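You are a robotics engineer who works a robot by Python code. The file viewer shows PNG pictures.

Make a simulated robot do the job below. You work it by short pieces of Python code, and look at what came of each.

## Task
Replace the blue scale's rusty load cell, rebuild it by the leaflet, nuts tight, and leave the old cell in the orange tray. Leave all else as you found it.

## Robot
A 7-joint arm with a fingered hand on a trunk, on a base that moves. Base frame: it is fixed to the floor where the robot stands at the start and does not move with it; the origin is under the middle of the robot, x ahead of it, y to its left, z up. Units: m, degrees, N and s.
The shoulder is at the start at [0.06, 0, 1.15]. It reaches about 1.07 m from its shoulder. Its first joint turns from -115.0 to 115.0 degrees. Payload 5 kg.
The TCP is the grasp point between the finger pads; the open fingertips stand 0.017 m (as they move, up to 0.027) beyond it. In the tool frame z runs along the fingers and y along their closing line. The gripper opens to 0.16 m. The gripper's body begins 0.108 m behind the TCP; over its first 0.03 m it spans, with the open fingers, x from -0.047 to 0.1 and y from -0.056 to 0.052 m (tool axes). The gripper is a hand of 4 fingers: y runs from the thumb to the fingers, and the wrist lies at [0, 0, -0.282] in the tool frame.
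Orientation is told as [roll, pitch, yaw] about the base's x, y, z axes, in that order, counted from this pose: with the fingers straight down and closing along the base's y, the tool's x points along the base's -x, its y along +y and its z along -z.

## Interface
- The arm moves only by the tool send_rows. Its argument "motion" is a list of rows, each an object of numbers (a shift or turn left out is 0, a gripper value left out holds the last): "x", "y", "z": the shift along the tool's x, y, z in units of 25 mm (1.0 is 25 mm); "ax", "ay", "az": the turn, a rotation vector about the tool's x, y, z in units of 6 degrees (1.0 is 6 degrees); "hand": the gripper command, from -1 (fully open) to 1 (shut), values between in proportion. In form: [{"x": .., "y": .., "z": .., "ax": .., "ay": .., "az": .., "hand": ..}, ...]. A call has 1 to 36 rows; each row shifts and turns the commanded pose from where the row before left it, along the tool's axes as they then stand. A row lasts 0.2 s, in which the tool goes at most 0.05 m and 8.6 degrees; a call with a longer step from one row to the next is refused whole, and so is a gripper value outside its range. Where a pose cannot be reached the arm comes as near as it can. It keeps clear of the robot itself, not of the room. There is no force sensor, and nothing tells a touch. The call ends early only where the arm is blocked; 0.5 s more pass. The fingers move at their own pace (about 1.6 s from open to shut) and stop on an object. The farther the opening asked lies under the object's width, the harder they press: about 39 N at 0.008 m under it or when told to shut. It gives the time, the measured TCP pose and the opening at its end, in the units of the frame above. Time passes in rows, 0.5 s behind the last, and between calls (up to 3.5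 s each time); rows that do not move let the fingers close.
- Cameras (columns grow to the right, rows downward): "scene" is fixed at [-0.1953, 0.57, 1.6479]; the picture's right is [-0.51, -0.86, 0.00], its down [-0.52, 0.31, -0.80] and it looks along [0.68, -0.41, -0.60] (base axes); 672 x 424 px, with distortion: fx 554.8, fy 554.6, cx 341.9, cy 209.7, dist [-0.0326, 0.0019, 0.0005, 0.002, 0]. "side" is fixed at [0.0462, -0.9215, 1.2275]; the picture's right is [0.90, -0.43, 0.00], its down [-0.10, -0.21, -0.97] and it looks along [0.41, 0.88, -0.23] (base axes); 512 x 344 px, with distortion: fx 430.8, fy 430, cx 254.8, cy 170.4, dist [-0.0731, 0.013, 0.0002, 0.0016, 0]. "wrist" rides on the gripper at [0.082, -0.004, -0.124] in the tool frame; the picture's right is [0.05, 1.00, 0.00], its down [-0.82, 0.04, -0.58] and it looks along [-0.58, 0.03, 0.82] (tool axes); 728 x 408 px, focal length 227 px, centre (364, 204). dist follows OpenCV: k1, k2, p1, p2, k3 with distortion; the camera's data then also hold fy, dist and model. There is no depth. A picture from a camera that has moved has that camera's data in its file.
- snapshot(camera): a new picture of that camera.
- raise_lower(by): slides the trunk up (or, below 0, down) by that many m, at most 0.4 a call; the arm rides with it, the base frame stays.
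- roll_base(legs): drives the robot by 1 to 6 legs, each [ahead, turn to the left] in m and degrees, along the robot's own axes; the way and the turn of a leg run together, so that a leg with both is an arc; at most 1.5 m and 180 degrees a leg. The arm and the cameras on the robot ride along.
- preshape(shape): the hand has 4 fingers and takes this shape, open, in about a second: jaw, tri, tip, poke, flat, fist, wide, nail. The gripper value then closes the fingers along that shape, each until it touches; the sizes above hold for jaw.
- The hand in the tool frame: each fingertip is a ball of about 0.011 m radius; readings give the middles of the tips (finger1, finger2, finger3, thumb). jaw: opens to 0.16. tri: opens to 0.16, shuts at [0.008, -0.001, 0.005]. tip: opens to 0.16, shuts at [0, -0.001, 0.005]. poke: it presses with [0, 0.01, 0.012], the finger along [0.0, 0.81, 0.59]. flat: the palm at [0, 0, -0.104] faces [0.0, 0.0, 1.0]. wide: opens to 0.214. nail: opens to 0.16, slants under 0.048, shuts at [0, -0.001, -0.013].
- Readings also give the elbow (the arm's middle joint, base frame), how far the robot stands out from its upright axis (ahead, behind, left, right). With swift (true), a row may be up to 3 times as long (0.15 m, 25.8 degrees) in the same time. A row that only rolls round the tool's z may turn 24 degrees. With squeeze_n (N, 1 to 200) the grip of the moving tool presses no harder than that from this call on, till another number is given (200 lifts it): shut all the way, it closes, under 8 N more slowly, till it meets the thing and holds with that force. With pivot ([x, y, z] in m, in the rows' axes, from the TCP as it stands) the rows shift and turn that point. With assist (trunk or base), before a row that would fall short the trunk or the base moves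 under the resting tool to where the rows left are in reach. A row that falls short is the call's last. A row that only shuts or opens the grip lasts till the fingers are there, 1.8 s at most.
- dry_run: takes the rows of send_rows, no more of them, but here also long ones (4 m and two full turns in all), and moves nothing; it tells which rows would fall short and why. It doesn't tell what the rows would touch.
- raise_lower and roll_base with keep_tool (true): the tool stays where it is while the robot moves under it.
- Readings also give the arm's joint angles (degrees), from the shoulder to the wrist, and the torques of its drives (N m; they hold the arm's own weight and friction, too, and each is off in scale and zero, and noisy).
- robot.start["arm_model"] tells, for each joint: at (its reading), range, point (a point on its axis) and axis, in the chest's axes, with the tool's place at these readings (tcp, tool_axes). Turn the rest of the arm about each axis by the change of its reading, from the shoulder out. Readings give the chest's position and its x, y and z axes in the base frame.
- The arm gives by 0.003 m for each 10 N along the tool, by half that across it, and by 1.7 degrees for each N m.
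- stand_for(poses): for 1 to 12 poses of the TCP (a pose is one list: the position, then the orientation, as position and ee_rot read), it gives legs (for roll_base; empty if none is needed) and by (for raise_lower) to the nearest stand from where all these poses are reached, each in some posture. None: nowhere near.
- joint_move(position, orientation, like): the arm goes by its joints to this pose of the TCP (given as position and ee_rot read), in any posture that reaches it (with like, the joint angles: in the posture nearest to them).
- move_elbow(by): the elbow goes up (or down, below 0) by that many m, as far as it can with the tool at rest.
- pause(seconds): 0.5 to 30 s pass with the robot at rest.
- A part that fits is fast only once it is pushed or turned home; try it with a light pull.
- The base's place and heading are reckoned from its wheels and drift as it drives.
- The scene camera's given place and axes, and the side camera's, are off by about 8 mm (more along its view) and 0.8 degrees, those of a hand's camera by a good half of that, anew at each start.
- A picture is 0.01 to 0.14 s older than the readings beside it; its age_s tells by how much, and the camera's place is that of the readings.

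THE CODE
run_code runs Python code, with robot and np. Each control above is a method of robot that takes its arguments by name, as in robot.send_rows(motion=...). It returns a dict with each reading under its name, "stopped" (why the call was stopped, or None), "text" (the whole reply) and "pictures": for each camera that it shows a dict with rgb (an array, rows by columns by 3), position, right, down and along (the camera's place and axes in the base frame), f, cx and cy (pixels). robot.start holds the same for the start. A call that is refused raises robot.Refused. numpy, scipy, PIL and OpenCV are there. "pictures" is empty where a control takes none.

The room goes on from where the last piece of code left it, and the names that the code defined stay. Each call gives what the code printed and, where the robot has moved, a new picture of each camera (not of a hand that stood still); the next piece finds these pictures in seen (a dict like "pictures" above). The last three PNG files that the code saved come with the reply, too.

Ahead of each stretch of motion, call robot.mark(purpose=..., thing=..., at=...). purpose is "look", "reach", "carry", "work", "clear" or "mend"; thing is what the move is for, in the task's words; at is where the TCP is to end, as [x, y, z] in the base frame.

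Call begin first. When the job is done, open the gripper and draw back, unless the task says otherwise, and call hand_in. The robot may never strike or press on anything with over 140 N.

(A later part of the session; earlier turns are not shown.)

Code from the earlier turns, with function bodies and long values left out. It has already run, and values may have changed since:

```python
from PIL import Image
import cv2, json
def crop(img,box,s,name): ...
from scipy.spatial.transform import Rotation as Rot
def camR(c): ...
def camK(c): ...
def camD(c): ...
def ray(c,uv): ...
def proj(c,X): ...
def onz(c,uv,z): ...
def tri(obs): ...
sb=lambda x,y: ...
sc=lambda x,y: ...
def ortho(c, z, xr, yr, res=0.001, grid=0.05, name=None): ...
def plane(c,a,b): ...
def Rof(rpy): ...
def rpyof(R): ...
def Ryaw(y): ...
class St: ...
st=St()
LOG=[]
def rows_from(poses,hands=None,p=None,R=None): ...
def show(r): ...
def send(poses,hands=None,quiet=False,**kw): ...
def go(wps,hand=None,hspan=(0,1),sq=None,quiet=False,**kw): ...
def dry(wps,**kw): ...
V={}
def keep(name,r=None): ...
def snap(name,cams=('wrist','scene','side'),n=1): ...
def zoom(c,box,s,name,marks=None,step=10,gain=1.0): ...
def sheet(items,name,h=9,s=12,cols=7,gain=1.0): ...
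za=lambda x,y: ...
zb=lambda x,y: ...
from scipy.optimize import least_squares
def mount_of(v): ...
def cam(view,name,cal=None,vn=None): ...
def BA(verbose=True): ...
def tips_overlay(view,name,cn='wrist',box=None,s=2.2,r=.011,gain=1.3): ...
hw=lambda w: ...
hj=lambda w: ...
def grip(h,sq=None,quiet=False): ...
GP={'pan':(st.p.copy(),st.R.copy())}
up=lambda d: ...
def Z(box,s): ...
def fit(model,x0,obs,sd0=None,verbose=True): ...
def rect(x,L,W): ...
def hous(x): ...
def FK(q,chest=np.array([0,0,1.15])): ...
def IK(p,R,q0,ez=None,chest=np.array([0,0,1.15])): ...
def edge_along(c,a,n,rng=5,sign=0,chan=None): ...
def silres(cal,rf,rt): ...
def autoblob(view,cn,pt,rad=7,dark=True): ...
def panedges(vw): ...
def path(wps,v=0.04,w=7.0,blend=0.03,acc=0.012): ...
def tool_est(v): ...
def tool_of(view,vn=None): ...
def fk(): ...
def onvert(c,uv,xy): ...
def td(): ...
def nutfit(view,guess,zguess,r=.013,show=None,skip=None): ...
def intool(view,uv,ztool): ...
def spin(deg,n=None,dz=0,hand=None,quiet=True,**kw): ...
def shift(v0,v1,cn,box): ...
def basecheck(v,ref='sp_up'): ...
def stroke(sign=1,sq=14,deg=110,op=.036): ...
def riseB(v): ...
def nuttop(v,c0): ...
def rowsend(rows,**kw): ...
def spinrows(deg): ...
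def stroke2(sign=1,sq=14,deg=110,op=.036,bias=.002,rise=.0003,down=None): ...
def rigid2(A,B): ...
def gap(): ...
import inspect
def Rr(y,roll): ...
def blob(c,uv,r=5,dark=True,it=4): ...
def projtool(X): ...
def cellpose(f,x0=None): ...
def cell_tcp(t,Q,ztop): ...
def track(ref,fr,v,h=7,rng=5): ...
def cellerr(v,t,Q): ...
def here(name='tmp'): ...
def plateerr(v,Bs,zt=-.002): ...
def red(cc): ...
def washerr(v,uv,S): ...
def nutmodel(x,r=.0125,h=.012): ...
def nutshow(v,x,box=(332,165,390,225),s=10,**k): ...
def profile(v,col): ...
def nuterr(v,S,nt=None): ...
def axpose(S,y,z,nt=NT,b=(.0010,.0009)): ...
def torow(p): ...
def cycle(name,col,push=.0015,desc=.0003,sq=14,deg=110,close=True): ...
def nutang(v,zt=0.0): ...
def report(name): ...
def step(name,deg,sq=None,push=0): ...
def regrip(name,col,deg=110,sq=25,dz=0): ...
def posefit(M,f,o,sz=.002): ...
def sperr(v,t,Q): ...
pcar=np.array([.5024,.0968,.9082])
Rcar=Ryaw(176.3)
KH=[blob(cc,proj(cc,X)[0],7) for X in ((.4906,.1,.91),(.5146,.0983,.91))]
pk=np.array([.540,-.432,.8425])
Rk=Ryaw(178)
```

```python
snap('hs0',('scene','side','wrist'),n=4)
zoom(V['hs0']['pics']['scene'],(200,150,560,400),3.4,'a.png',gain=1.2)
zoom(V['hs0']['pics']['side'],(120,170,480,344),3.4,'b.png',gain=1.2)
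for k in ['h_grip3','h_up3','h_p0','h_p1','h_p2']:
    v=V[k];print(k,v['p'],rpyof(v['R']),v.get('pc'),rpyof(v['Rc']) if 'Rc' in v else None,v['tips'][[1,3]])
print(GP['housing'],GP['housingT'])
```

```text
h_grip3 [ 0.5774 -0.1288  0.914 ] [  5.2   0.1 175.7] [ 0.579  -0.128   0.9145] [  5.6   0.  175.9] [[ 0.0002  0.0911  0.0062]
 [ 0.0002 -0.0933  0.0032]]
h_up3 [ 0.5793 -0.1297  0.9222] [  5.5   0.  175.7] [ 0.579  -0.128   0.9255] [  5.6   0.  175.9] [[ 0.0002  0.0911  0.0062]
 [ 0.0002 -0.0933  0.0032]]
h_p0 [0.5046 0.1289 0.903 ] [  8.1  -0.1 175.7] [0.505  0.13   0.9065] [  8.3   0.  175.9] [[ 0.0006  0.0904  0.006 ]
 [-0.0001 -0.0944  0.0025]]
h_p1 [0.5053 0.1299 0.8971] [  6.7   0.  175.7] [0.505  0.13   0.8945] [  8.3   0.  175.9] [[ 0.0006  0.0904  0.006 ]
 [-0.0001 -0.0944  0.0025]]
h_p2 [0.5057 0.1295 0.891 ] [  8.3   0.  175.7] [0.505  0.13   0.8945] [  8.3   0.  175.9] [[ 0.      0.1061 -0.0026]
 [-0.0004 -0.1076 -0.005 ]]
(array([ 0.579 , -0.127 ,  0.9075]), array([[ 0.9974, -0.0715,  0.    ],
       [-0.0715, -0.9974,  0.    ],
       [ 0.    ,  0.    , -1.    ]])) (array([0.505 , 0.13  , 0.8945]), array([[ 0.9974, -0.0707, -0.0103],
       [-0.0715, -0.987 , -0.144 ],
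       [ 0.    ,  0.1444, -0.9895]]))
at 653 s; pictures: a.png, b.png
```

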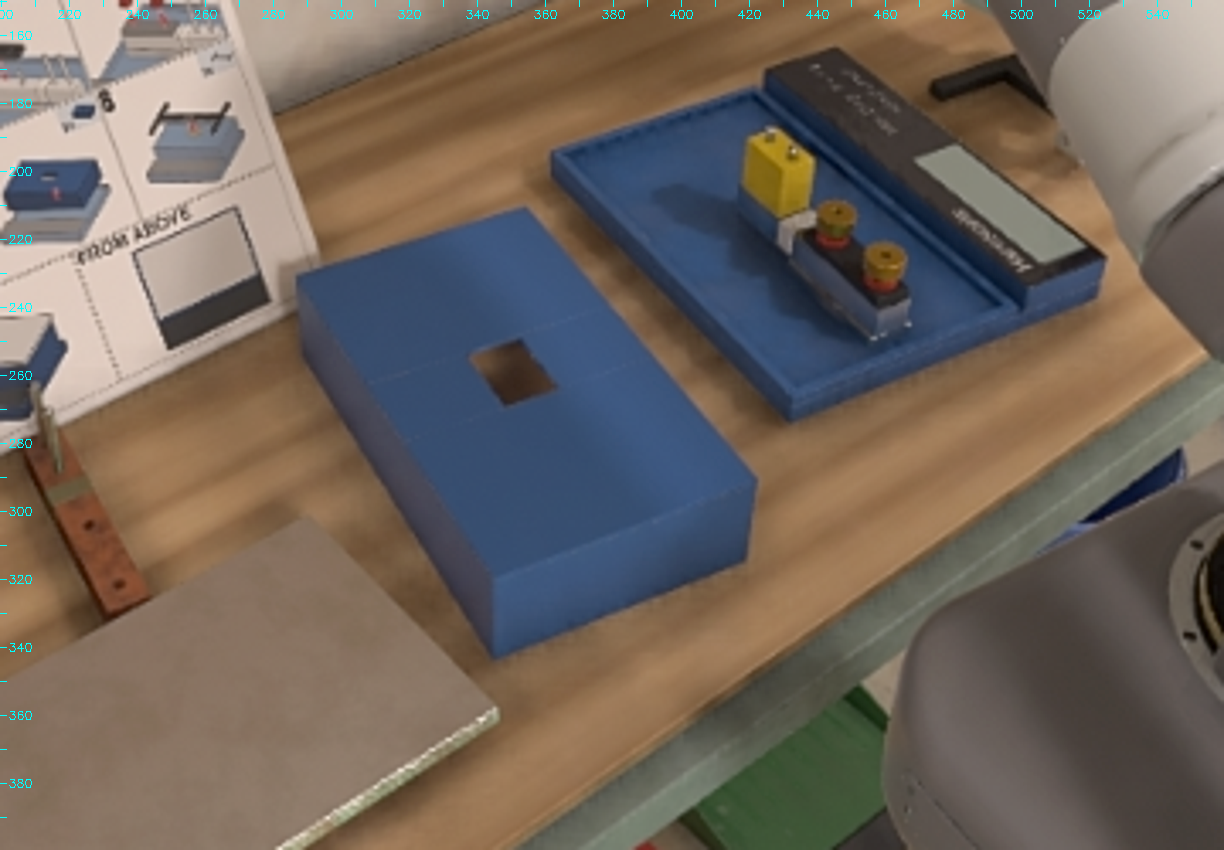

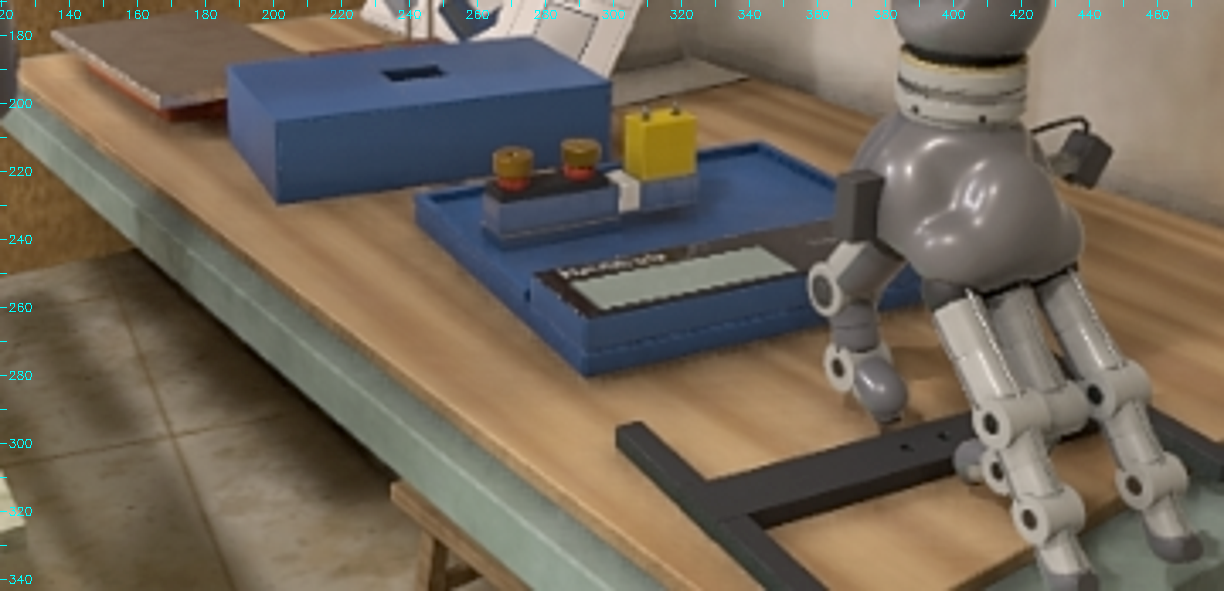

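```python
S=V['hs0']['pics']['scene'];D=V['hs0']['pics']['side']
ims=[zoom(S,(u-18,v-14,u+18,v+14),14,None,step=5,gain=1.5) for u,v in [(368,196),(424,178),(497,238),(433,266)]]
Image.fromarray(np.vstack([np.hstack(ims[:2]),np.hstack(ims[2:])])).save('a.png')
ims=[zoom(D,(u-18,v-14,u+18,v+14),14,None,step=5,gain=1.5) for u,v in [(248,230),(343,215),(277,254),(293,268)]]
Image.fromarray(np.vstack([np.hstack(ims[:2]),np.hstack(ims[2:])])).save('b.png')
Image.fromarray(V['v5']['pics']['wrist']['rgb']).resize((1456,816),Image.BICUBIC).save('c.png')
```

```text
at 653 s; pictures: a.png, b.png, c.png
```

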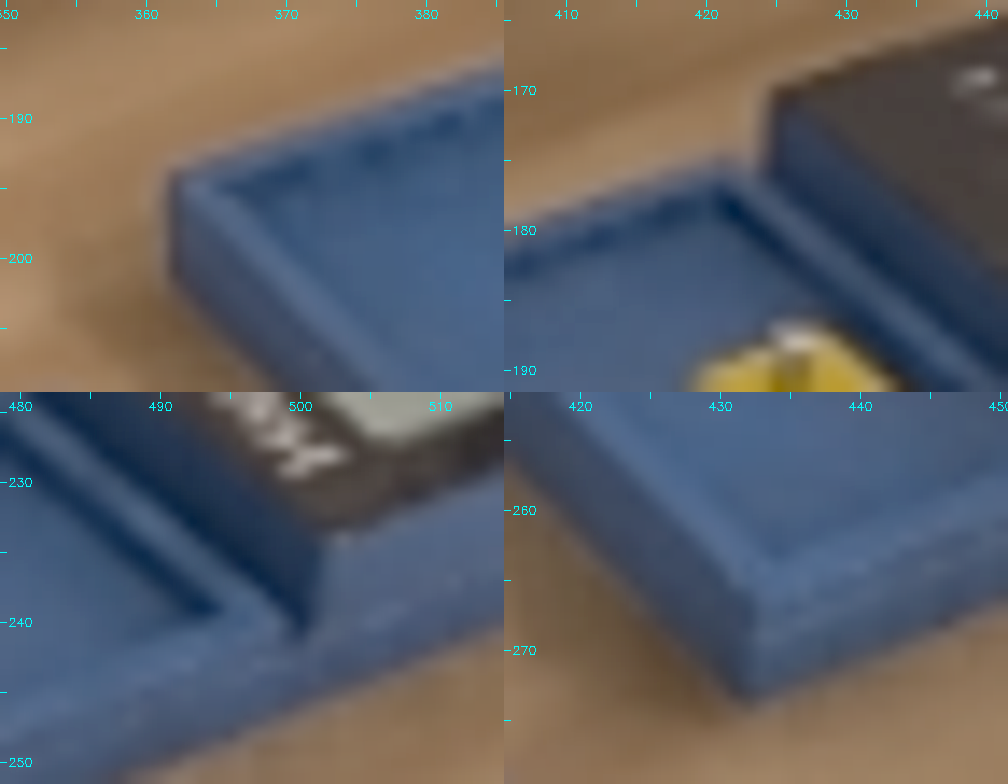

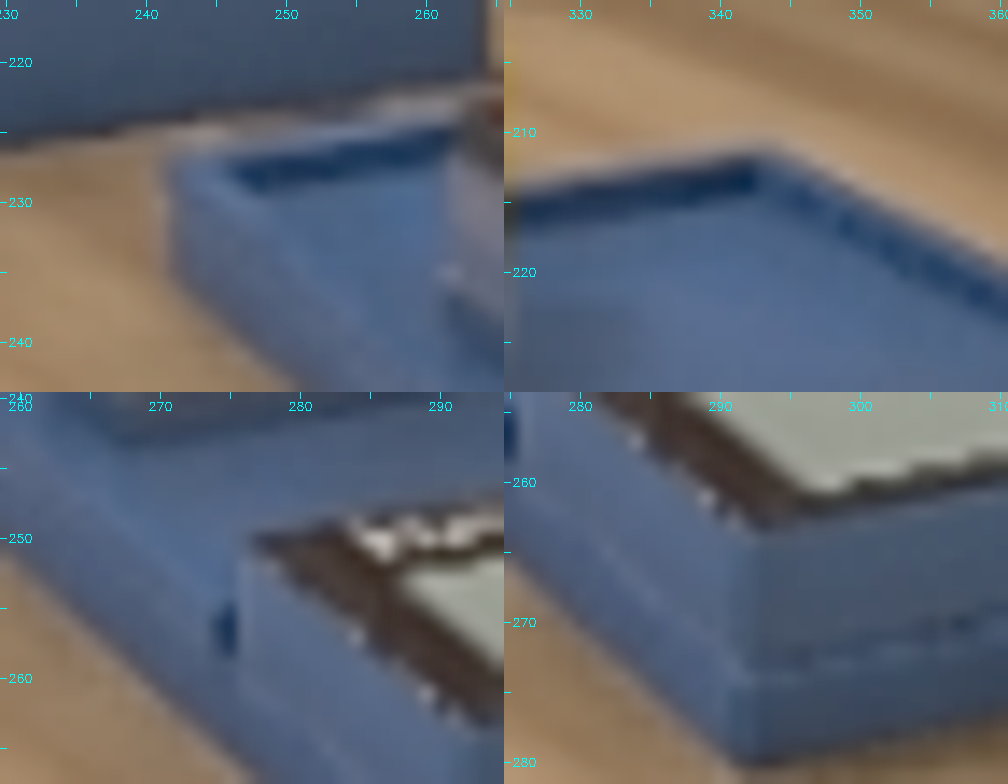

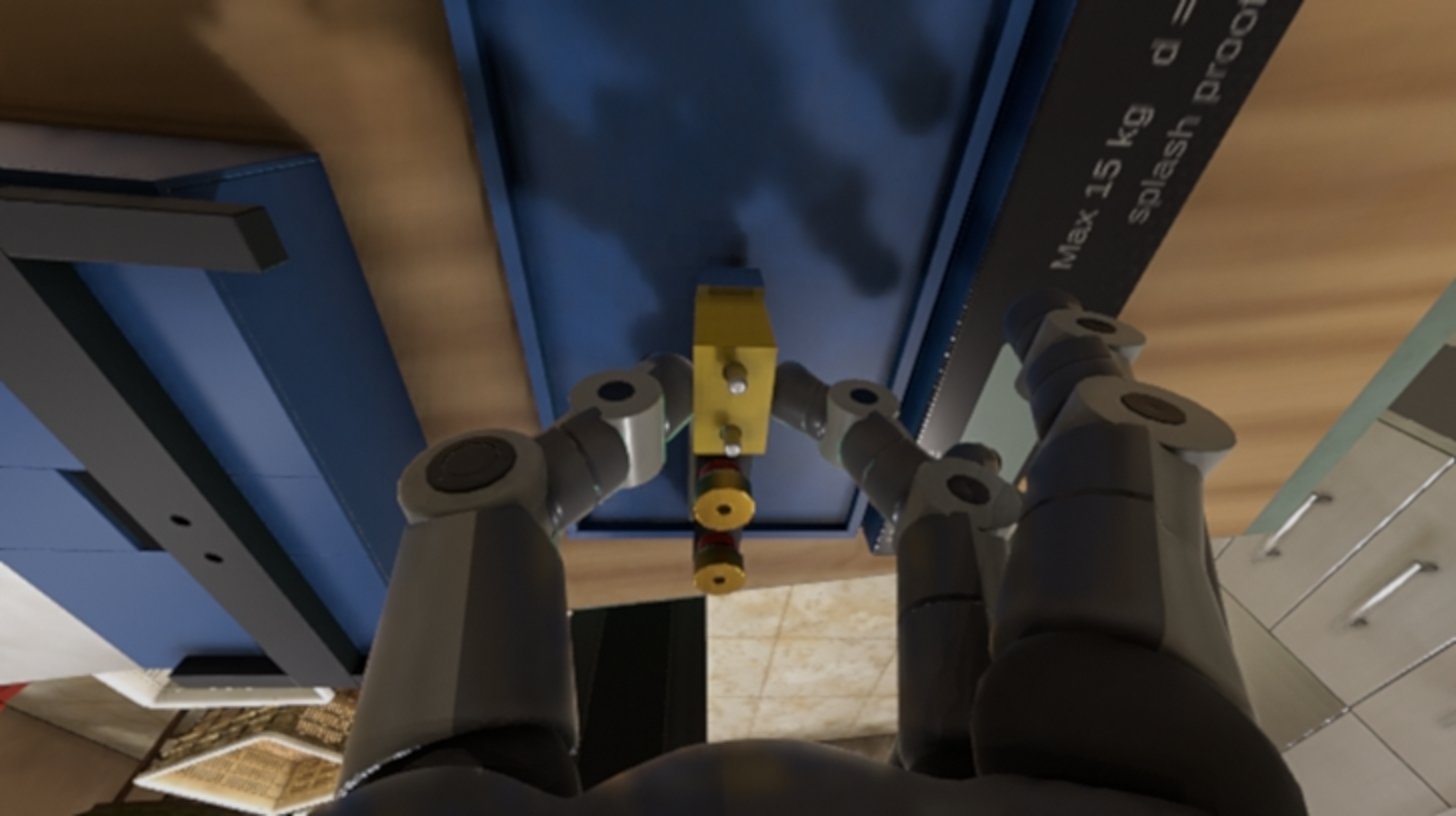

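```python
def rim(x):
    m={'o'+k:v for k,v in rect(np.r_[x[:3],0,0,x[3]],x[4],x[5]).items()}
    m.update({'i'+k:v for k,v in rect(np.r_[x[:3],0,0,x[3]],x[4]-2*x[6],x[5]-2*x[6]).items()});return m
obs=[('o++','hs0','scene',(361.7,194.0)),('i++','hs0','scene',(364.8,195.0)),('o+-','hs0','scene',(422.0,174.8)),('i+-','hs0','scene',(421.0,177.2)),
('o--','hs0','scene',(499.3,240.3)),('i--','hs0','scene',(494.7,239.2)),('o-+','hs0','scene',(432.5,266.5)),('i-+','hs0','scene',(433.7,263.8)),
('o-+','hs0','side',(241.5,227.0)),('i-+','hs0','side',(245.3,227.8)),('o++','hs0','side',(343.3,211.1)),('i++','hs0','side',(342.7,212.5)),('o--','hs0','side',(274.0,255.0))]
XR=fit(rim,[.578,-.123,.858,-2.3,.29,.175,.005],obs)
S=V['hs0']['pics']['scene'];D=V['hs0']['pics']['side']
hs=[('++','scene',(286.7,229.9)),('+-','scene',(354.6,210.5)),('--','scene',(422.0,291.1)),('-+','scene',(344.9,319.4)),('b-+','scene',(344.9,342.9)),('b--','scene',(419.4,314.4)),
('-+','side',(187.0,189.3)),('++','side',(276,180.8)),('+-','side',(299.3,194.2)),('--','side',(201.3,204.7)),('b--','side',(201.6,229.2))]
XH=fit(hous,[.506,.1307,.898,-4.3,.278,.163,.067],[(k,'hs0',c,uv) for k,c,uv in hs])
sheet([(k+c,V['hs0']['pics'][c],uv) for k,c,uv in hs],'a.png',h=8,s=14,cols=6,gain=1.4)
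c=cam('hs0','scene')
for uv in [(337.8,254.0),(353.0,249.3),(363.2,263.5),(348.5,268.8)]: print(onz(c,uv,XH[2]))
zoom(S,(330,242,370,276),20,'b.png',step=5,gain=1.4)
```

```text
x [ 0.578  -0.1236  0.8577 -2.1125  0.294   0.1799  0.0067] 
sd [0.0004 0.0004 0.0003 0.1091 0.0008 0.0008 0.0005] 
res [-0.2  0.3  0.5 -0.1 -0.2  0.1  0.2 -0.4 -0.3 -0.3 -0.1 -0.   0.3  0.2 -0.2 -0.  -0.   0.  -0.2 -0.3  0.1  0.1  0.  -0.2 -0.1  0.4]
x [ 0.5062  0.1298  0.8974 -4.5903  0.2773  0.1622  0.0647] 
sd [0.0004 0.0004 0.0004 0.1238 0.0008 0.0007 0.0008] 
res [ 0.5  0.7 -0.  -0.1 -0.1 -0.5  0.   0.  -0.2 -0.  -0.5 -0.5 -0.2 -0.1  0.  -0.5  0.6 -0.2 -0.8  0.6 -0.2  0.4]
[0.5312 0.1442 0.8974]
[0.5278 0.11   0.8974]
[0.4811 0.115  0.8974]
[0.483  0.1482 0.8974]
at 653 s; pictures: a.png, b.png
```

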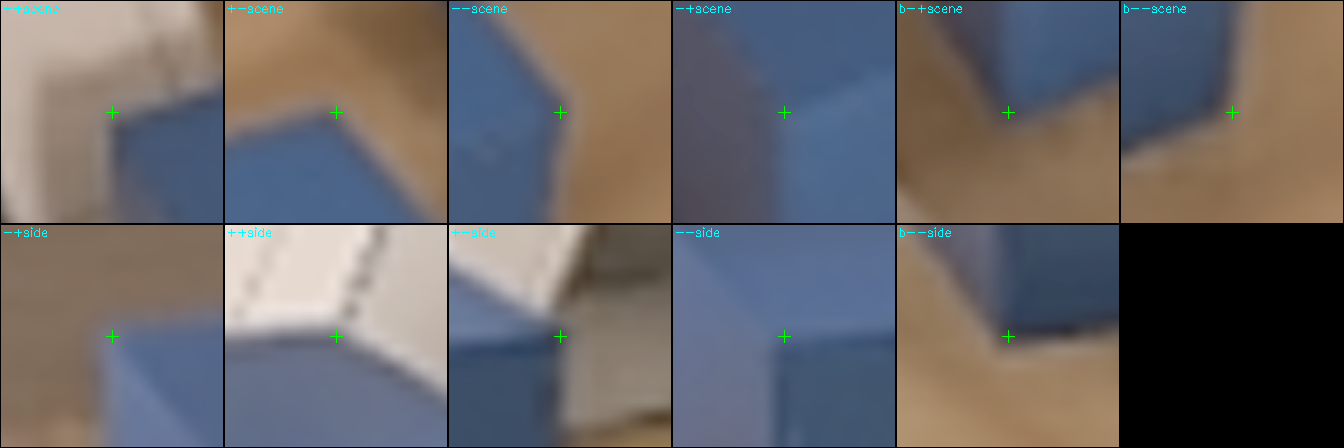

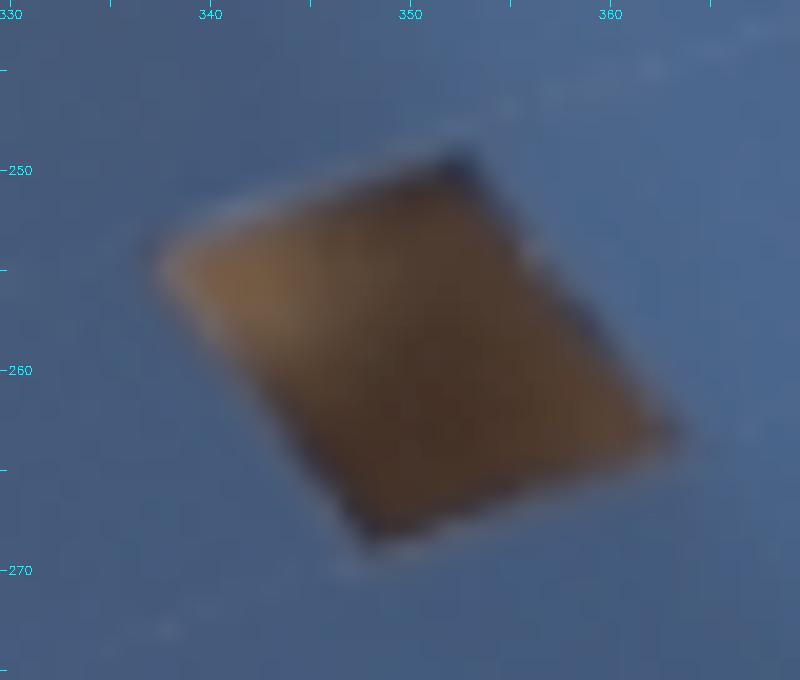

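```python
for k in ['pan_grip','pan_up','pan_grip2','pan_up2','pan_grip3','pan_up3','pan_grip4','pan_up4','pan_grip5','pan_up5','pan_up6','pan_up7','pan_t0','pan_t1','pan_t2','h1','h_grip','h_up','h2','h_grip2','h_up2','h_grip3','h_up3','h_p0','h_p1','h_p2']:
    v=V[k];p,R=tool_of(k);T=v['tips'];W=p+T@R.T
    print(f"{k:10s}",p.round(4),rpyof(R).round(1),'f2',T[1,1:],'th',T[3,1:],'d %.4f'%(T[1,1]-T[3,1]),'zf %.4f zt %.4f'%(W[1,2],W[3,2]),'yf %.4f yt %.4f'%(W[1,1],W[3,1]))
ims=[zoom(V[k]['pics']['side'],(230,130,430,290),3,None,step=20,gain=1.3) for k in ['h_grip','h_grip2','h_grip3','h_up3']]
Image.fromarray(np.vstack([np.hstack(ims[:2]),np.hstack(ims[2:])])).save('a.png')
ims=[V[k]['pics']['wrist']['rgb'] for k in ['h_grip','h_grip3','h_up3','h_p1']]
Image.fromarray(np.vstack([np.hstack(ims[:2]),np.hstack(ims[2:])])).save('b.png')
```

```text
pan_grip   [ 0.58   -0.1272  0.935 ] [-0.3  0.  -4. ] f2 [0.094 0.004] th [-0.0954  0.0016] d 0.1894 zf 0.9305 zt 0.9338 yf -0.0335 yt -0.2224
pan_up     [ 0.5807 -0.1248  1.0042] [-0.1  0.  -4. ] f2 [0.0851 0.0073] th [-0.0872  0.0044] d 0.1723 zf 0.9967 zt 1.0000 yf -0.0399 yt -0.2118
pan_grip2  [ 0.578  -0.1573  0.9312] [ 3.  -0.2 -3. ] f2 [0.0926 0.0046] th [-0.0992  0.0008] d 0.1918 zf 0.9314 zt 0.9252 yf -0.0647 yt -0.2562
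pan_up2    [ 0.5789 -0.1563  0.9484] [ 2.2 -0.3 -2.9] f2 [0.0871 0.0071] th [-0.0912  0.0054] d 0.1783 zf 0.9447 zt 0.9395 yf -0.0691 yt -0.2471
pan_grip3  [ 0.5746 -0.1641  0.9261] [ 5.1 -0.2 -3. ] f2 [0.0962 0.0028] th [-0.0991  0.0004] d 0.1953 zf 0.9318 zt 0.9170 yf -0.0682 yt -0.2627
pan_up3    [ 0.5749 -0.164   0.9327] [ 5.3 -0.2 -3. ] f2 [0.0938 0.0044] th [-0.098  0.001] d 0.1918 zf 0.9369 zt 0.9227 yf -0.0703 yt -0.2614
pan_grip4  [ 0.5755 -0.1642  0.9313] [ 4.4 -0.3 -2.9] f2 [0.094 0.004] th [-0.0949  0.0022] d 0.1889 zf 0.9346 zt 0.9219 yf -0.0703 yt -0.2585
pan_up4    [ 0.575  -0.1662  0.9452] [ 5.9 -0.5 -3.1] f2 [0.0773 0.0096] th [-0.0711  0.0107] d 0.1484 zf 0.9436 zt 0.9273 yf -0.0885 yt -0.2357
pan_grip5  [ 0.5781 -0.1242  0.9256] [-1.6 -0.1 -2.9] f2 [0.0962 0.0021] th [-0.0942  0.0018] d 0.1904 zf 0.9208 zt 0.9264 yf -0.0282 yt -0.2183
pan_up5    [ 0.579  -0.1228  0.9293] [-0.9 -0.1 -2.9] f2 [0.0958 0.0017] th [-0.0945  0.0011] d 0.1903 zf 0.9262 zt 0.9297 yf -0.0271 yt -0.2171
pan_up6    [ 0.5799 -0.123   0.9523] [-0.8 -0.1 -2.9] f2 [0.0967 0.0026] th [-0.0945  0.0011] d 0.1912 zf 0.9483 zt 0.9525 yf -0.0265 yt -0.2174
pan_up7    [ 0.5799 -0.123   0.9523] [-0.8 -0.1 -2.9] f2 [0.0967 0.0026] th [-0.0945  0.0011] d 0.1912 zf 0.9483 zt 0.9525 yf -0.0265 yt -0.2174
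pan_t0     [0.3861 0.4003 0.8727] [ 2.5 -0.  97.7] f2 [0.0951 0.0028] th [-0.096   0.0012] d 0.1911 zf 0.8741 zt 0.8673 yf 0.3878 yt 0.4134
pan_t1     [0.3869 0.4009 0.8663] [ 2.6 -0.1 97.7] f2 [0.0951 0.0028] th [-0.096   0.0012] d 0.1911 zf 0.8678 zt 0.8608 yf 0.3884 yt 0.4141
pan_t2     [0.3859 0.4002 0.8672] [ 2.5 -0.1 97.7] f2 [ 0.1074 -0.0049] th [-0.1102 -0.0084] d 0.2176 zf 0.8768 zt 0.8707 yf 0.3861 yt 0.4149
h1         [ 0.577  -0.1284  0.9063] [ -0.1  -0.1 175.6] f2 [ 0.1021 -0.0003] th [-0.1046 -0.0035] d 0.2067 zf 0.9065 zt 0.9099 yf -0.2302 yt -0.0242
h_grip     [ 0.579  -0.1284  0.9093] [ -0.2   0.1 175.6] f2 [0.0916 0.0062] th [-0.0956  0.0026] d 0.1872 zf 0.9028 zt 0.9071 yf -0.2197 yt -0.0331
h_up       [ 0.5787 -0.1283  0.9216] [ -0.7  -0.  175.6] f2 [0.0896 0.0066] th [-0.0925  0.0041] d 0.1821 zf 0.9138 zt 0.9187 yf -0.2176 yt -0.0360
h2         [ 0.579  -0.1269  0.9049] [  3.8  -0.4 175.7] f2 [ 0.1035 -0.0007] th [-0.1048 -0.0029] d 0.2083 zf 0.9124 zt 0.9009 yf -0.2299 yt -0.0224
h_grip2    [ 0.5791 -0.128   0.9066] [  3.8  -0.2 175.7] f2 [0.0952 0.0034] th [-0.1     0.0003] d 0.1952 zf 0.9095 zt 0.8996 yf -0.2229 yt -0.0285
h_up2      [ 0.5785 -0.1289  0.9184] [  3.8   0.2 175.7] f2 [0.0925 0.0045] th [-0.0945  0.0032] d 0.1870 zf 0.9200 zt 0.9089 yf -0.2212 yt -0.0350
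h_grip3    [ 0.5777 -0.1282  0.9142] [  5.2  -0.  175.7] f2 [0.0911 0.0062] th [-0.0933  0.0032] d 0.1844 zf 0.9162 zt 0.9026 yf -0.2193 yt -0.0359
h_up3      [ 0.5789 -0.1296  0.9222] [  5.5  -0.2 175.7] f2 [0.0911 0.0062] th [-0.0933  0.0032] d 0.1844 zf 0.9247 zt 0.9102 yf -0.2207 yt -0.0374
h_p0       [0.5051 0.1292 0.9035] [  8.1  -0.1 175.7] f2 [0.0904 0.006 ] th [-0.0944  0.0025] d 0.1848 zf 0.9104 zt 0.8877 yf 0.0390 yt 0.2220
h_p1       [0.5053 0.1294 0.897 ] [  6.7  -0.  175.7] f2 [0.0904 0.006 ] th [-0.0944  0.0025] d 0.1848 zf 0.9016 zt 0.8834 yf 0.0391 yt 0.2226
h_p2       [0.5056 0.1298 0.8916] [  8.3  -0.1 175.7] f2 [ 0.1061 -0.0026] th [-0.1076 -0.005 ] d 0.2137 zf 0.9096 zt 0.8810 yf 0.0255 yt 0.2367
at 653 s; pictures: a.png, b.png
```

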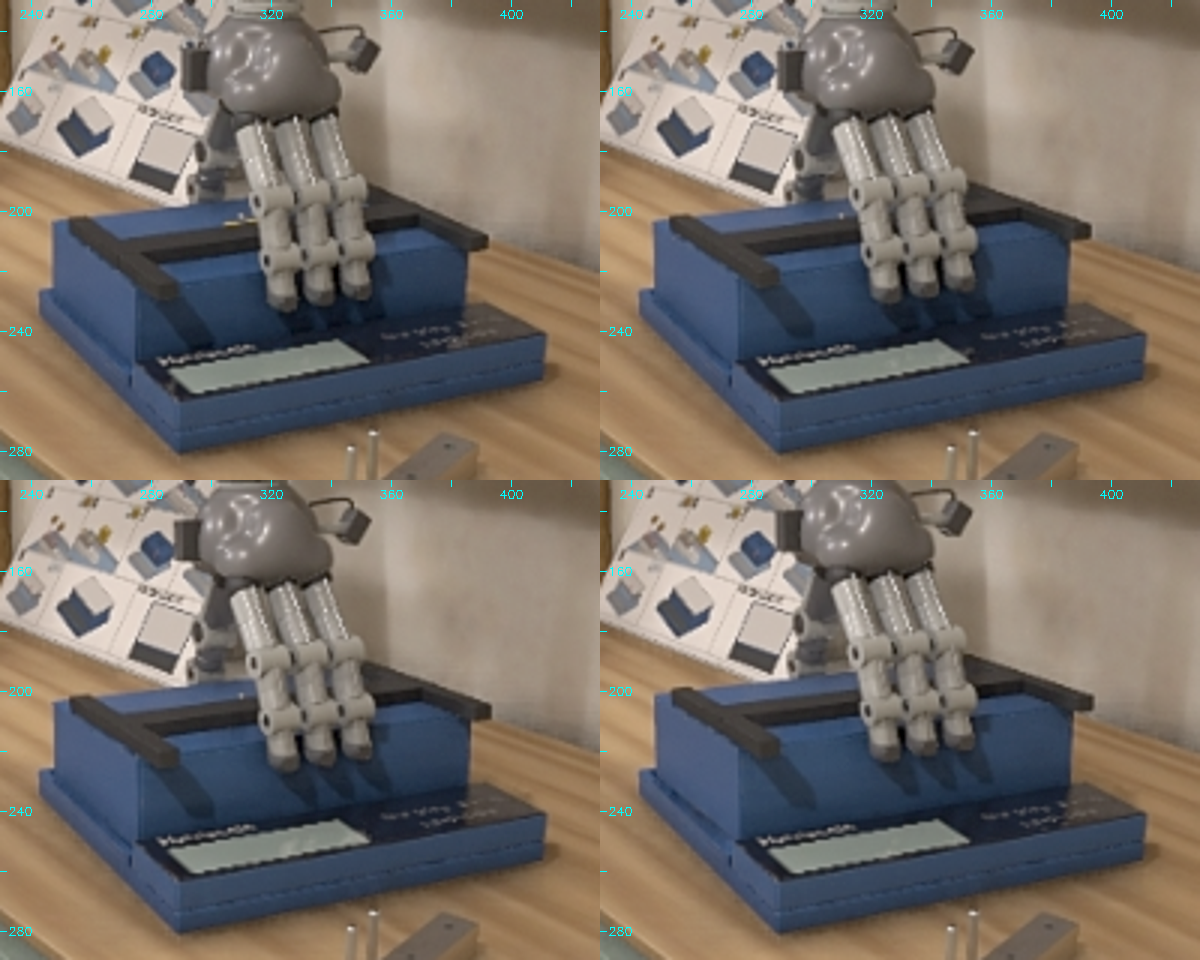

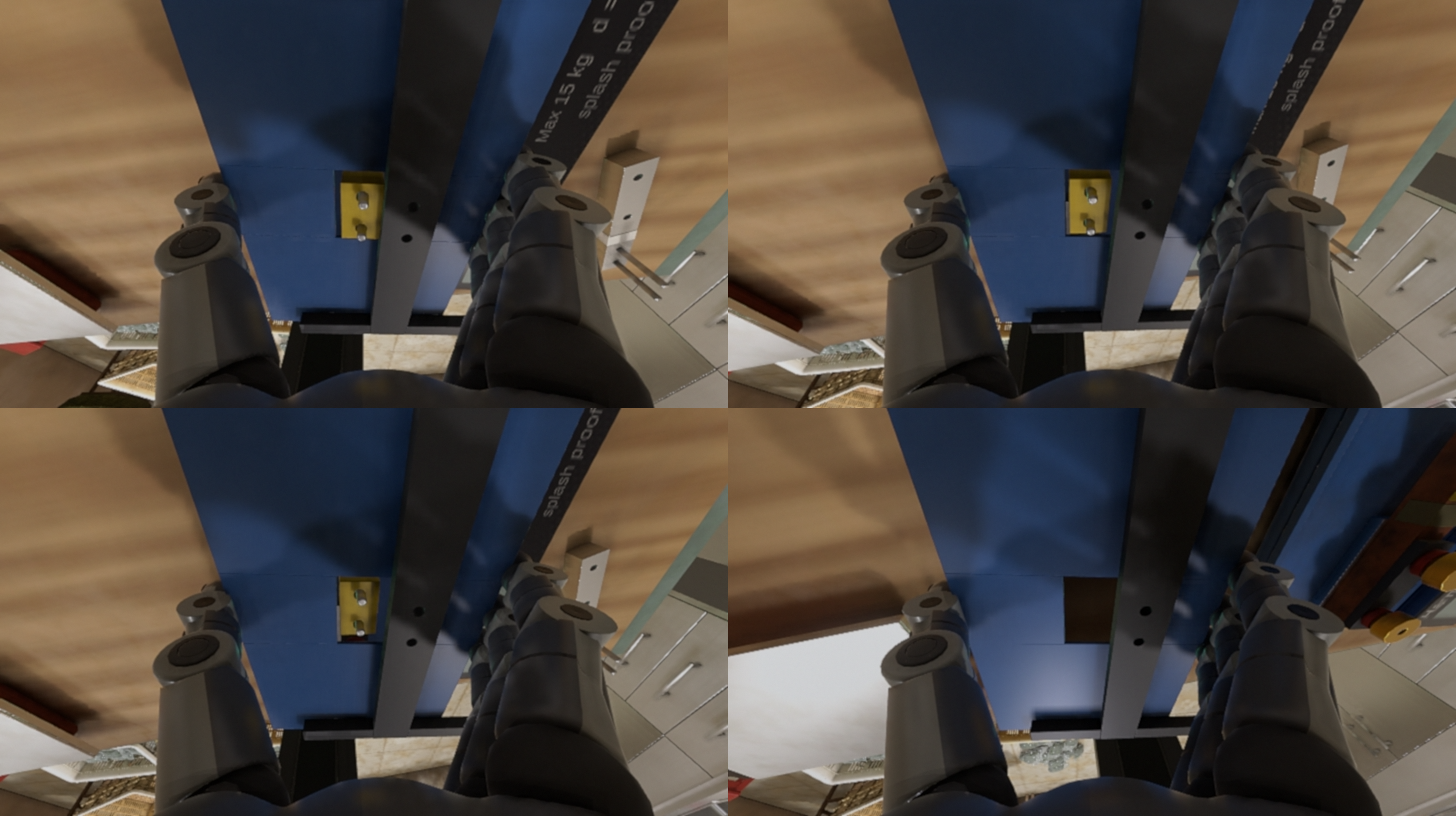

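```python
RH=Rr(175.5,2.8)
robot.mark(purpose='clear',thing='carrier',at=[0.54,-0.432,0.89])
pre=[((0.540,-0.432,0.90),Rk,0.025),((0.53,-0.33,0.985),Rk),((0.51,0.02,0.985),RH),((0.5062,0.1295,0.945),RH)]
ps=path(pre,v=0.045,blend=0.05)
k=next(i for i,(p,R) in enumerate(ps) if p[2]>0.885)
print(len(ps),k)
dry(pre,v=0.045,blend=0.05)
robot.mark(purpose='reach',thing='blue housing',at=[0.5062,0.1295,0.89])
send(ps)
r=robot.preshape(shape='wide');st.last=r;st.hand=-1;LOG.append(r);show(r)
snap('hs1',n=2);fk()
def overlay(view,cn,edges,name=None,box=None,s=2,gain=1.3,step=20):
    c=cam(view,cn);box=box or (0,0,c['rgb'].shape[1],c['rgb'].shape[0]);im=zoom(c,box,s,None,step=step,gain=gain)
    for a,b in edges:
        X=np.linspace(a,b,24);X=X[(X-c['position'])@c['along']>0.02]
        if len(X)<2: continue
        for u,v in proj(c,X):
            if abs(u)<3000 and abs(v)<3000: cv2.circle(im,(int(round(((u+.5-box[0])*s-.5)*16)),int(round(((v+.5-box[1])*s-.5)*16))),16,(0,255,0),-1,cv2.LINE_AA,4)
    if name: Image.fromarray(im).save(name)
    return im
def loop(m,pre=''): 
    ks=['--','-+','++','+-'];return [(m[pre+ks[i]],m[pre+ks[(i+1)%4]]) for i in range(4)]
overlay('hs1','wrist',loop(hous(XH))+loop(rect(np.r_[XH[:3],0,0,XH[3]],.0475,.034)),'a.png');
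```

```text
19 2
19 every row is in reach
fingertips at the last pose, as now bent (base frame): [[0.526, 0.003, 0.964], [0.503, 0.096, 0.957], [0.466, 0.009, 0.964], [0.509, 0.165, 0.956]]
t 657.4 pos [0.5059, 0.1269, 0.9429] rot [2.6, -0.2, 175.7] w 0.0434 stopped None
  err mm [-0.3 -2.6 -2.1] q [-77.6, 66.0, -86.4, 116.9, 41.0, 89.4, 32.6] tq [0.47, -16.41, -18.56, -2.75, -0.11, -0.3, 0.0]
t 658.3 pos [0.5059, 0.1269, 0.9432] rot [2.6, 0.0, 175.6] w 0.2025 stopped None
  err mm [-0.3 -2.6 -1.8] q [-77.6, 65.9, -86.4, 117.0, 41.0, 89.4, 32.5] tq [0.83, -16.39, -18.08, -3.38, -0.06, -0.31, -0.09]
  est [0.5057 0.1277 0.9435] est-cmd [-0.5 -1.8 -1.5] [0.21 0.02 0.09]
at 662 s; pictures: scene, wrist, side, a.png
```

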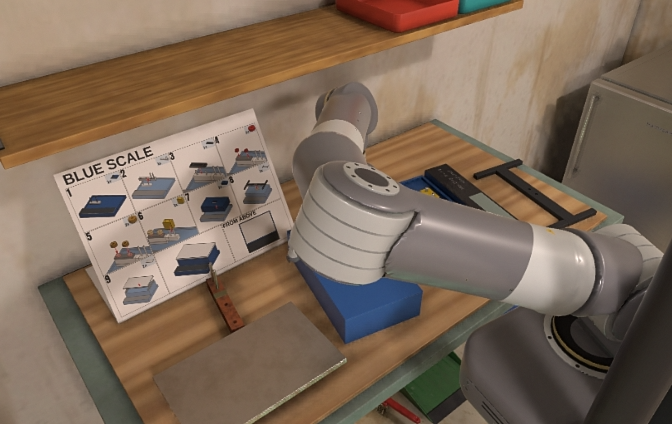

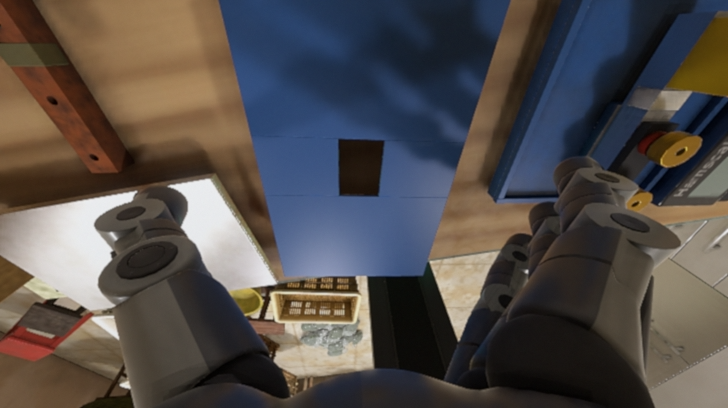

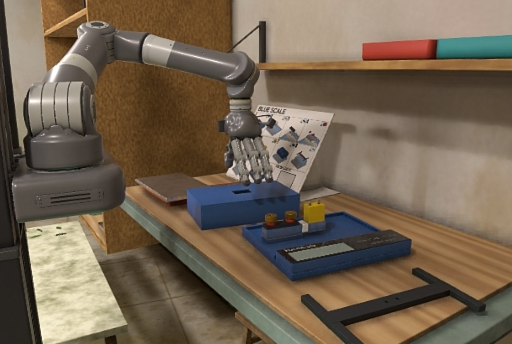

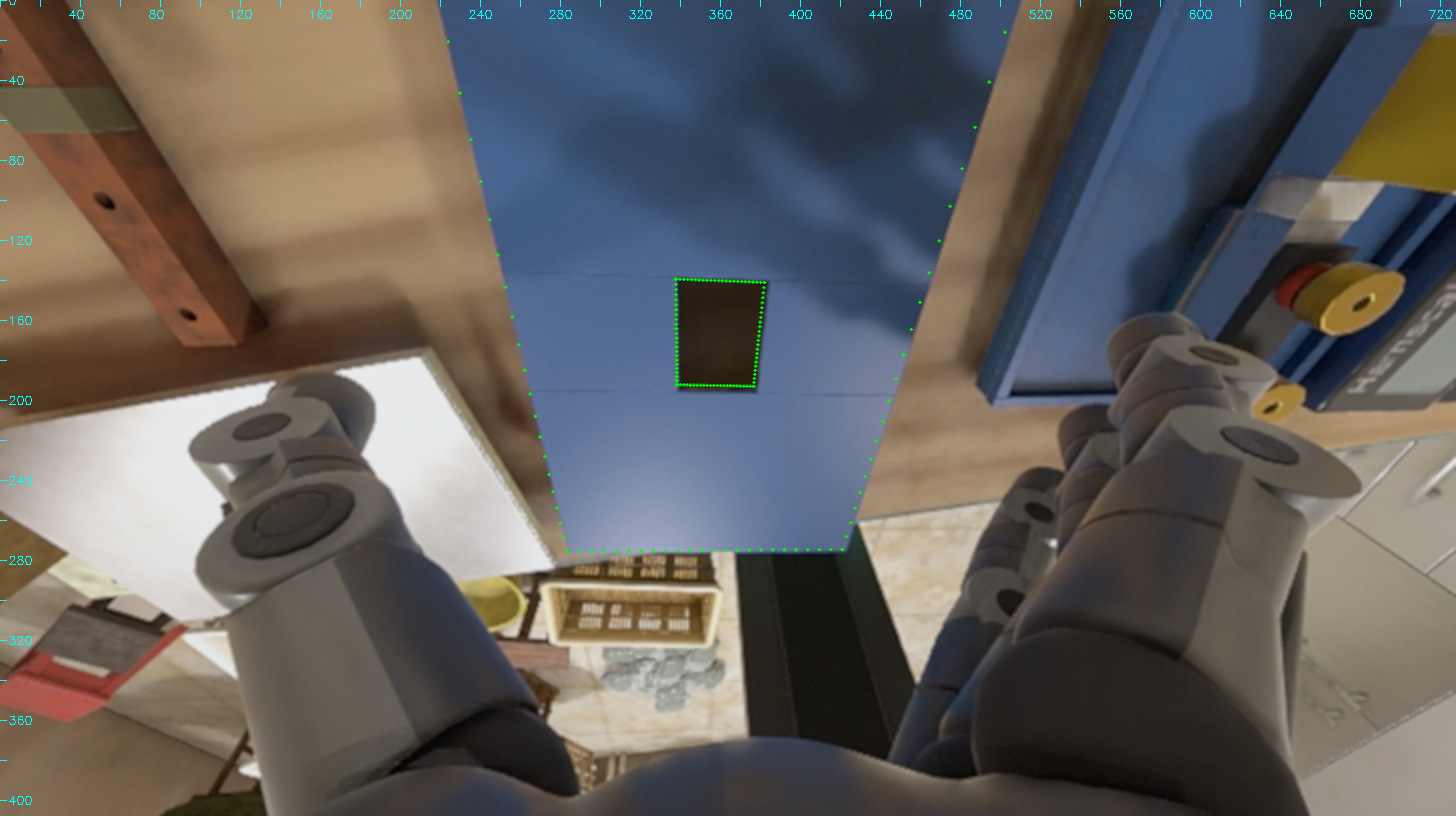

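```python
def edgefit(model,x0,spec,sd0,iters=3,rng=4,verbose=True,gmin=2.0,show_=None):
    # spec: list of (view,cam,keyA,keyB,t0,t1,n[,chan])
    x=np.array(x0,float);x0=x.copy();cs={}
    for s in spec: cs.setdefault((s[0],s[1]),cam(s[0],s[1]))
    for it in range(iters):
        m=model(x);ob=[]
        for j,s in enumerate(spec):
            c=cs[(s[0],s[1])];H,W=c['rgb'].shape[:2]
            for t in np.linspace(s[4],s[5],s[6]):
                X=m[s[2]]+(m[s[3]]-m[s[2]])*t;a=proj(c,X)[0];b=proj(c,X+(m[s[3]]-m[s[2]])*.01)[0];d=(b-a)/np.linalg.norm(b-a);n=np.array([-d[1],d[0]])
                if not(4<a[0]<W-5 and 4<a[1]<H-5): continue
                e,g=edge_along(c,a,n,rng=rng if it==0 else max(2.5,rng-1.5),chan=s[7] if len(s)>7 else None)
                if g>gmin: ob.append((j,c,s[2],s[3],t,e,n))
        def res(x):
            m=model(x);r=[(proj(c,m[A]+(m[B]-m[A])*t)[0]-e)@n for j,c,A,B,t,e,n in ob]
            return np.r_[r,.3*(x-x0)/np.array(sd0)]
        s_=least_squares(res,x,x_scale='jac',loss='soft_l1',f_scale=.4);x=s_.x
    if verbose:
        r=res(x)[:len(ob)];js=np.array([o[0] for o in ob]);print('x',x.round(4))
        print('  ',[(s[1][:2]+s[2]+'|'+s[3],int((js==j).sum()),round(float(np.median(r[js==j])),2),round(float(np.std(r[js==j])),2)) for j,s in enumerate(spec) if (js==j).any()])
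    return x
def hous2(x):  # cx,cy,ztop,roll,pitch,yaw,L,W,H,slotL,slotW
    m=rect(x[:6],x[6],x[7]);Rm=Rot.from_euler('xyz',x[3:6],degrees=True).as_matrix()
    m.update({'b'+k:v-Rm[:,2]*x[8] for k,v in list(m.items())});m.update({'s'+k:v for k,v in rect(x[:6],x[9],x[10]).items()});return m
wsp=lambda v:[(v,'wrist','-+','++',.03,.9,30),(v,'wrist','--','+-',.03,.9,30),(v,'wrist','--','-+',.05,.95,20),(v,'wrist','s-+','s++',.15,.85,8),(v,'wrist','s--','s+-',.15,.85,8),(v,'wrist','s--','s-+',.15,.85,8),(v,'wrist','s+-','s++',.15,.85,8)]
x0=np.r_[XH[:3],0,0,XH[3],.279,.163,.066,.05,.035]
XW=edgefit(hous2,x0,wsp('hs1'),[.005,.005,.0003,.1,.1,2,.005,.005,.001,.005,.005])
fsp=lambda v:[(v,'scene','++','+-',.1,.9,15),(v,'scene','+-','--',.1,.9,20),(v,'scene','b--','b-+',.1,.9,15),(v,'scene','b-+','b++',.1,.8,20),(v,'scene','--','b--',.2,.8,6),(v,'scene','++','b++',.2,.8,6),(v,'scene','--','-+',.1,.9,12),
 (v,'side','-+','++',.1,.9,15),(v,'side','++','+-',.1,.9,8),(v,'side','+-','--',.1,.9,15),(v,'side','b--','b+-',.05,.4,10),(v,'side','b--','b-+',.1,.9,10),(v,'side','-+','b-+',.2,.8,6),(v,'side','+-','b+-',.1,.5,6)]
XF=edgefit(hous2,x0,fsp('hs0'),[.005,.005,.003,.01,.01,2,.005,.005,.005,.005,.005],rng=3)
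```

```text
x [ 0.5046  0.1289  0.8974 -0.0589 -0.0256 -4.3584  0.279   0.1643  0.066   0.0518  0.0352]
   [('wr-+|++', 28, 0.01, 0.1), ('wr--|+-', 29, 0.02, 0.36), ('wr--|-+', 20, 0.03, 0.47), ('wrs-+|s++', 8, 0.01, 0.11), ('wrs--|s+-', 8, -0.03, 0.14), ('wrs--|s-+', 8, -0.01, 0.06), ('wrs+-|s++', 8, 0.03, 0.13)]
x [ 0.5055  0.1308  0.8988  0.0043  0.0003 -4.3771  0.2779  0.1637  0.0673  0.05    0.035 ]
   [('sc++|+-', 15, 0.09, 0.08), ('sc+-|--', 20, -0.01, 0.07), ('scb--|b-+', 15, -0.01, 0.1), ('scb-+|b++', 20, -0.05, 0.11), ('sc--|b--', 6, -0.14, 0.07), ('sc++|b++', 6, -0.06, 0.66), ('sc--|-+', 12, -0.08, 0.5), ('si-+|++', 15, 1.4, 0.84), ('si++|+-', 8, -0.19, 0.05), ('si+-|--', 15, 0.22, 0.09), ('sib--|b+-', 10, -0.02, 0.1), ('sib--|b-+', 10, 0.0, 0.15), ('si-+|b-+', 6, -0.12, 0.12), ('si+-|b+-', 6, -0.12, 0.13)]
at 662 s; pictures: none, as the robot has not moved
```

```python
RH=Rr(175.6,2.8)
robot.mark(purpose='reach',thing='blue housing',at=[0.5053,0.1295,0.891])
go([((0.5053,0.1295,0.8925),RH)],hand=hw(0.19),v=0.02,sq=35)
p=fk();snap('hs2');T=np.array(st.last['fingertips']);pe,Re=tool_of('hs2');print((pe+T@Re.T).round(4))
```

```text
t 664.0 pos [0.5049, 0.1287, 0.8901] rot [2.6, 0.0, 175.6] w 0.1962 stopped None
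  err mm [-0.4 -0.8 -2.4] q [-76.2, 70.8, -81.8, 117.9, 48.8, 86.6, 31.3] tq [0.72, -16.87, -18.83, -1.62, 0.04, -0.53, -0.05]
  est [0.5053 0.1292 0.8906] est-cmd [-0.  -0.3 -1.9] [0.24 0.05 0.06]
[[0.5264 0.0205 0.9004]
 [0.4971 0.023  0.8991]
 [0.4667 0.0269 0.8995]
 [0.5129 0.2372 0.8929]]
at 664 s; pictures: scene, wrist, side
```

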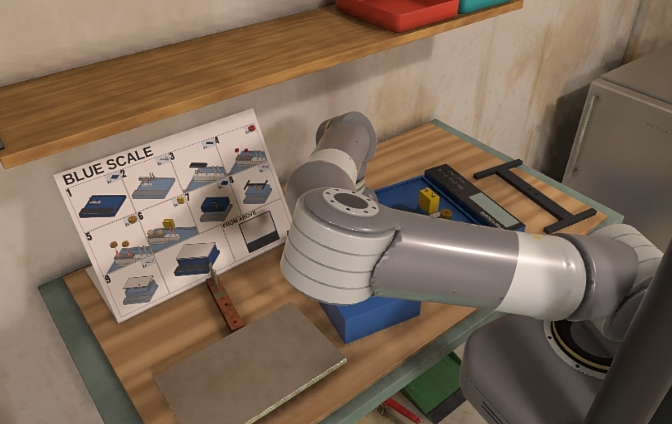

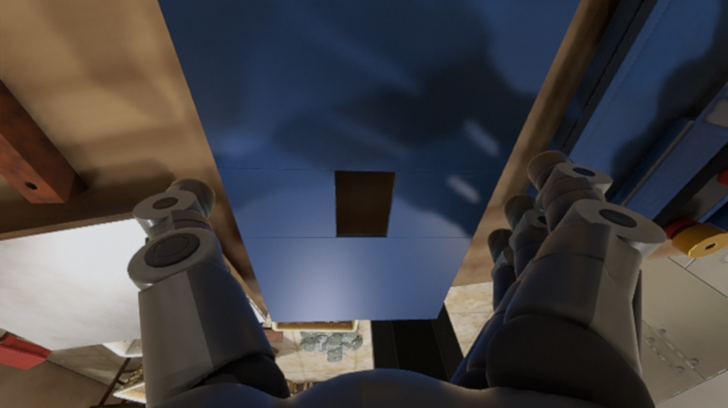

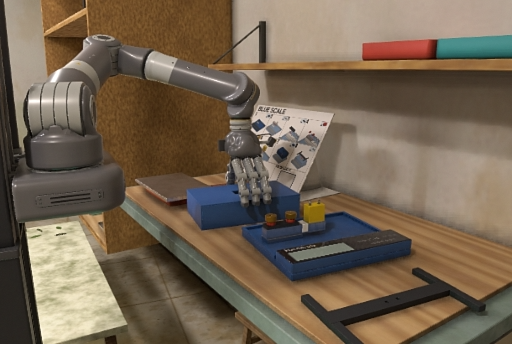

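```python
p0=st.p.copy();ps=[(p0+np.array([0,-0.0005,-0.001])*(i+1)/6,RH) for i in range(6)]
send(ps,[1.0]*6,squeeze_n=35)
fk();td();snap('hs3');T=np.array(st.last['fingertips']);pe,Re=tool_of('hs3');print((pe+T@Re.T).round(4),st.last['text'][-600:])
xs=edgefit(hous2,np.r_[XW[:6],.2785,.164,.067,.0518,.0352],[('hs3','wrist','-+','++',.03,.25,10),('hs3','wrist','-+','++',.6,.9,15),('hs3','wrist','--','+-',.03,.12,4),('hs3','wrist','--','+-',.68,.9,15)]+wsp('hs3')[2:],[.005,.005,.005,3,3,3,1e-4,1e-4,1e-4,1e-4,1e-4])
overlay('hs3','wrist',loop(hous2(xs))+loop(hous2(xs),'s'),'a.png');
```

```text
t 666.4 pos [0.5057, 0.1281, 0.8919] rot [2.8, 0.1, 175.6] w 0.1598 stopped None
  err mm [ 0.4 -0.9  0.4] q [-76.6, 70.9, -82.1, 118.2, 48.8, 86.5, 31.5] tq [1.19, -15.06, -14.43, -0.81, -0.22, -0.4, -0.19]
  est [0.5049 0.1287 0.8921] est-cmd [-0.4 -0.3  0.6] [ 0.   -0.09 -0.  ]
  f2 [0.0007 0.0922 0.0068] thumb [-0.0002 -0.0924  0.005 ] gap 0.1620 idle [0.0924 0.006 ]
[[0.5274 0.0336 0.8907]
 [0.4983 0.0361 0.8899]
 [0.468  0.0386 0.8912]
 [0.5117 0.22   0.8826]] shape: wide
fingertips: [[0.0299, 0.0924, 0.006], [0.0007, 0.0922, 0.0068], [-0.0297, 0.0921, 0.0054], [-0.0002, -0.0924, 0.005]]
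joint angles: [-76.6, 70.9, -82.1, 118.2, 48.8, 86.5, 31.5]
joint torques: [1.19, -15.06, -14.43, -0.81, -0.22, -0.4, -0.19]
elbow: [0.1844, 0.3468, 1.2724]
joints allow a turn about the tool's z of: [160.0, -310.0]
trunk travel left (down, up): [-0.759, 0.231]
robot x, y, heading: [0.0043, -0.0, -0.1]
stands out: [0.613, 0.302, 0.435, 0.345]
chest position: [-0.0011, 0.001, 1.1488]
chest axes: [[1.0, 0.0001, 0.0003], [-0.0001, 1.0, -0.0003], [-0.0003, 0.0003, 1.0]]
x [ 0.5034  0.1277  0.8975  0.9707  0.4535 -5.1609  0.2784  0.1655  0.067   0.0517  0.0352]
   [('wr-+|++', 10, 0.38, 0.27), ('wr-+|++', 11, -0.43, 0.76), ('wr--|+-', 4, -1.54, 0.24), ('wr--|+-', 13, -0.1, 0.18), ('wr--|-+', 20, -0.36, 0.79), ('wrs-+|s++', 8, 0.08, 0.29), ('wrs--|s+-', 8, 0.17, 0.63), ('wrs--|s-+', 8, 0.04, 0.09), ('wrs+-|s++', 8, 0.16, 0.18)]
at 666 s; pictures: scene, wrist, side, a.png
```

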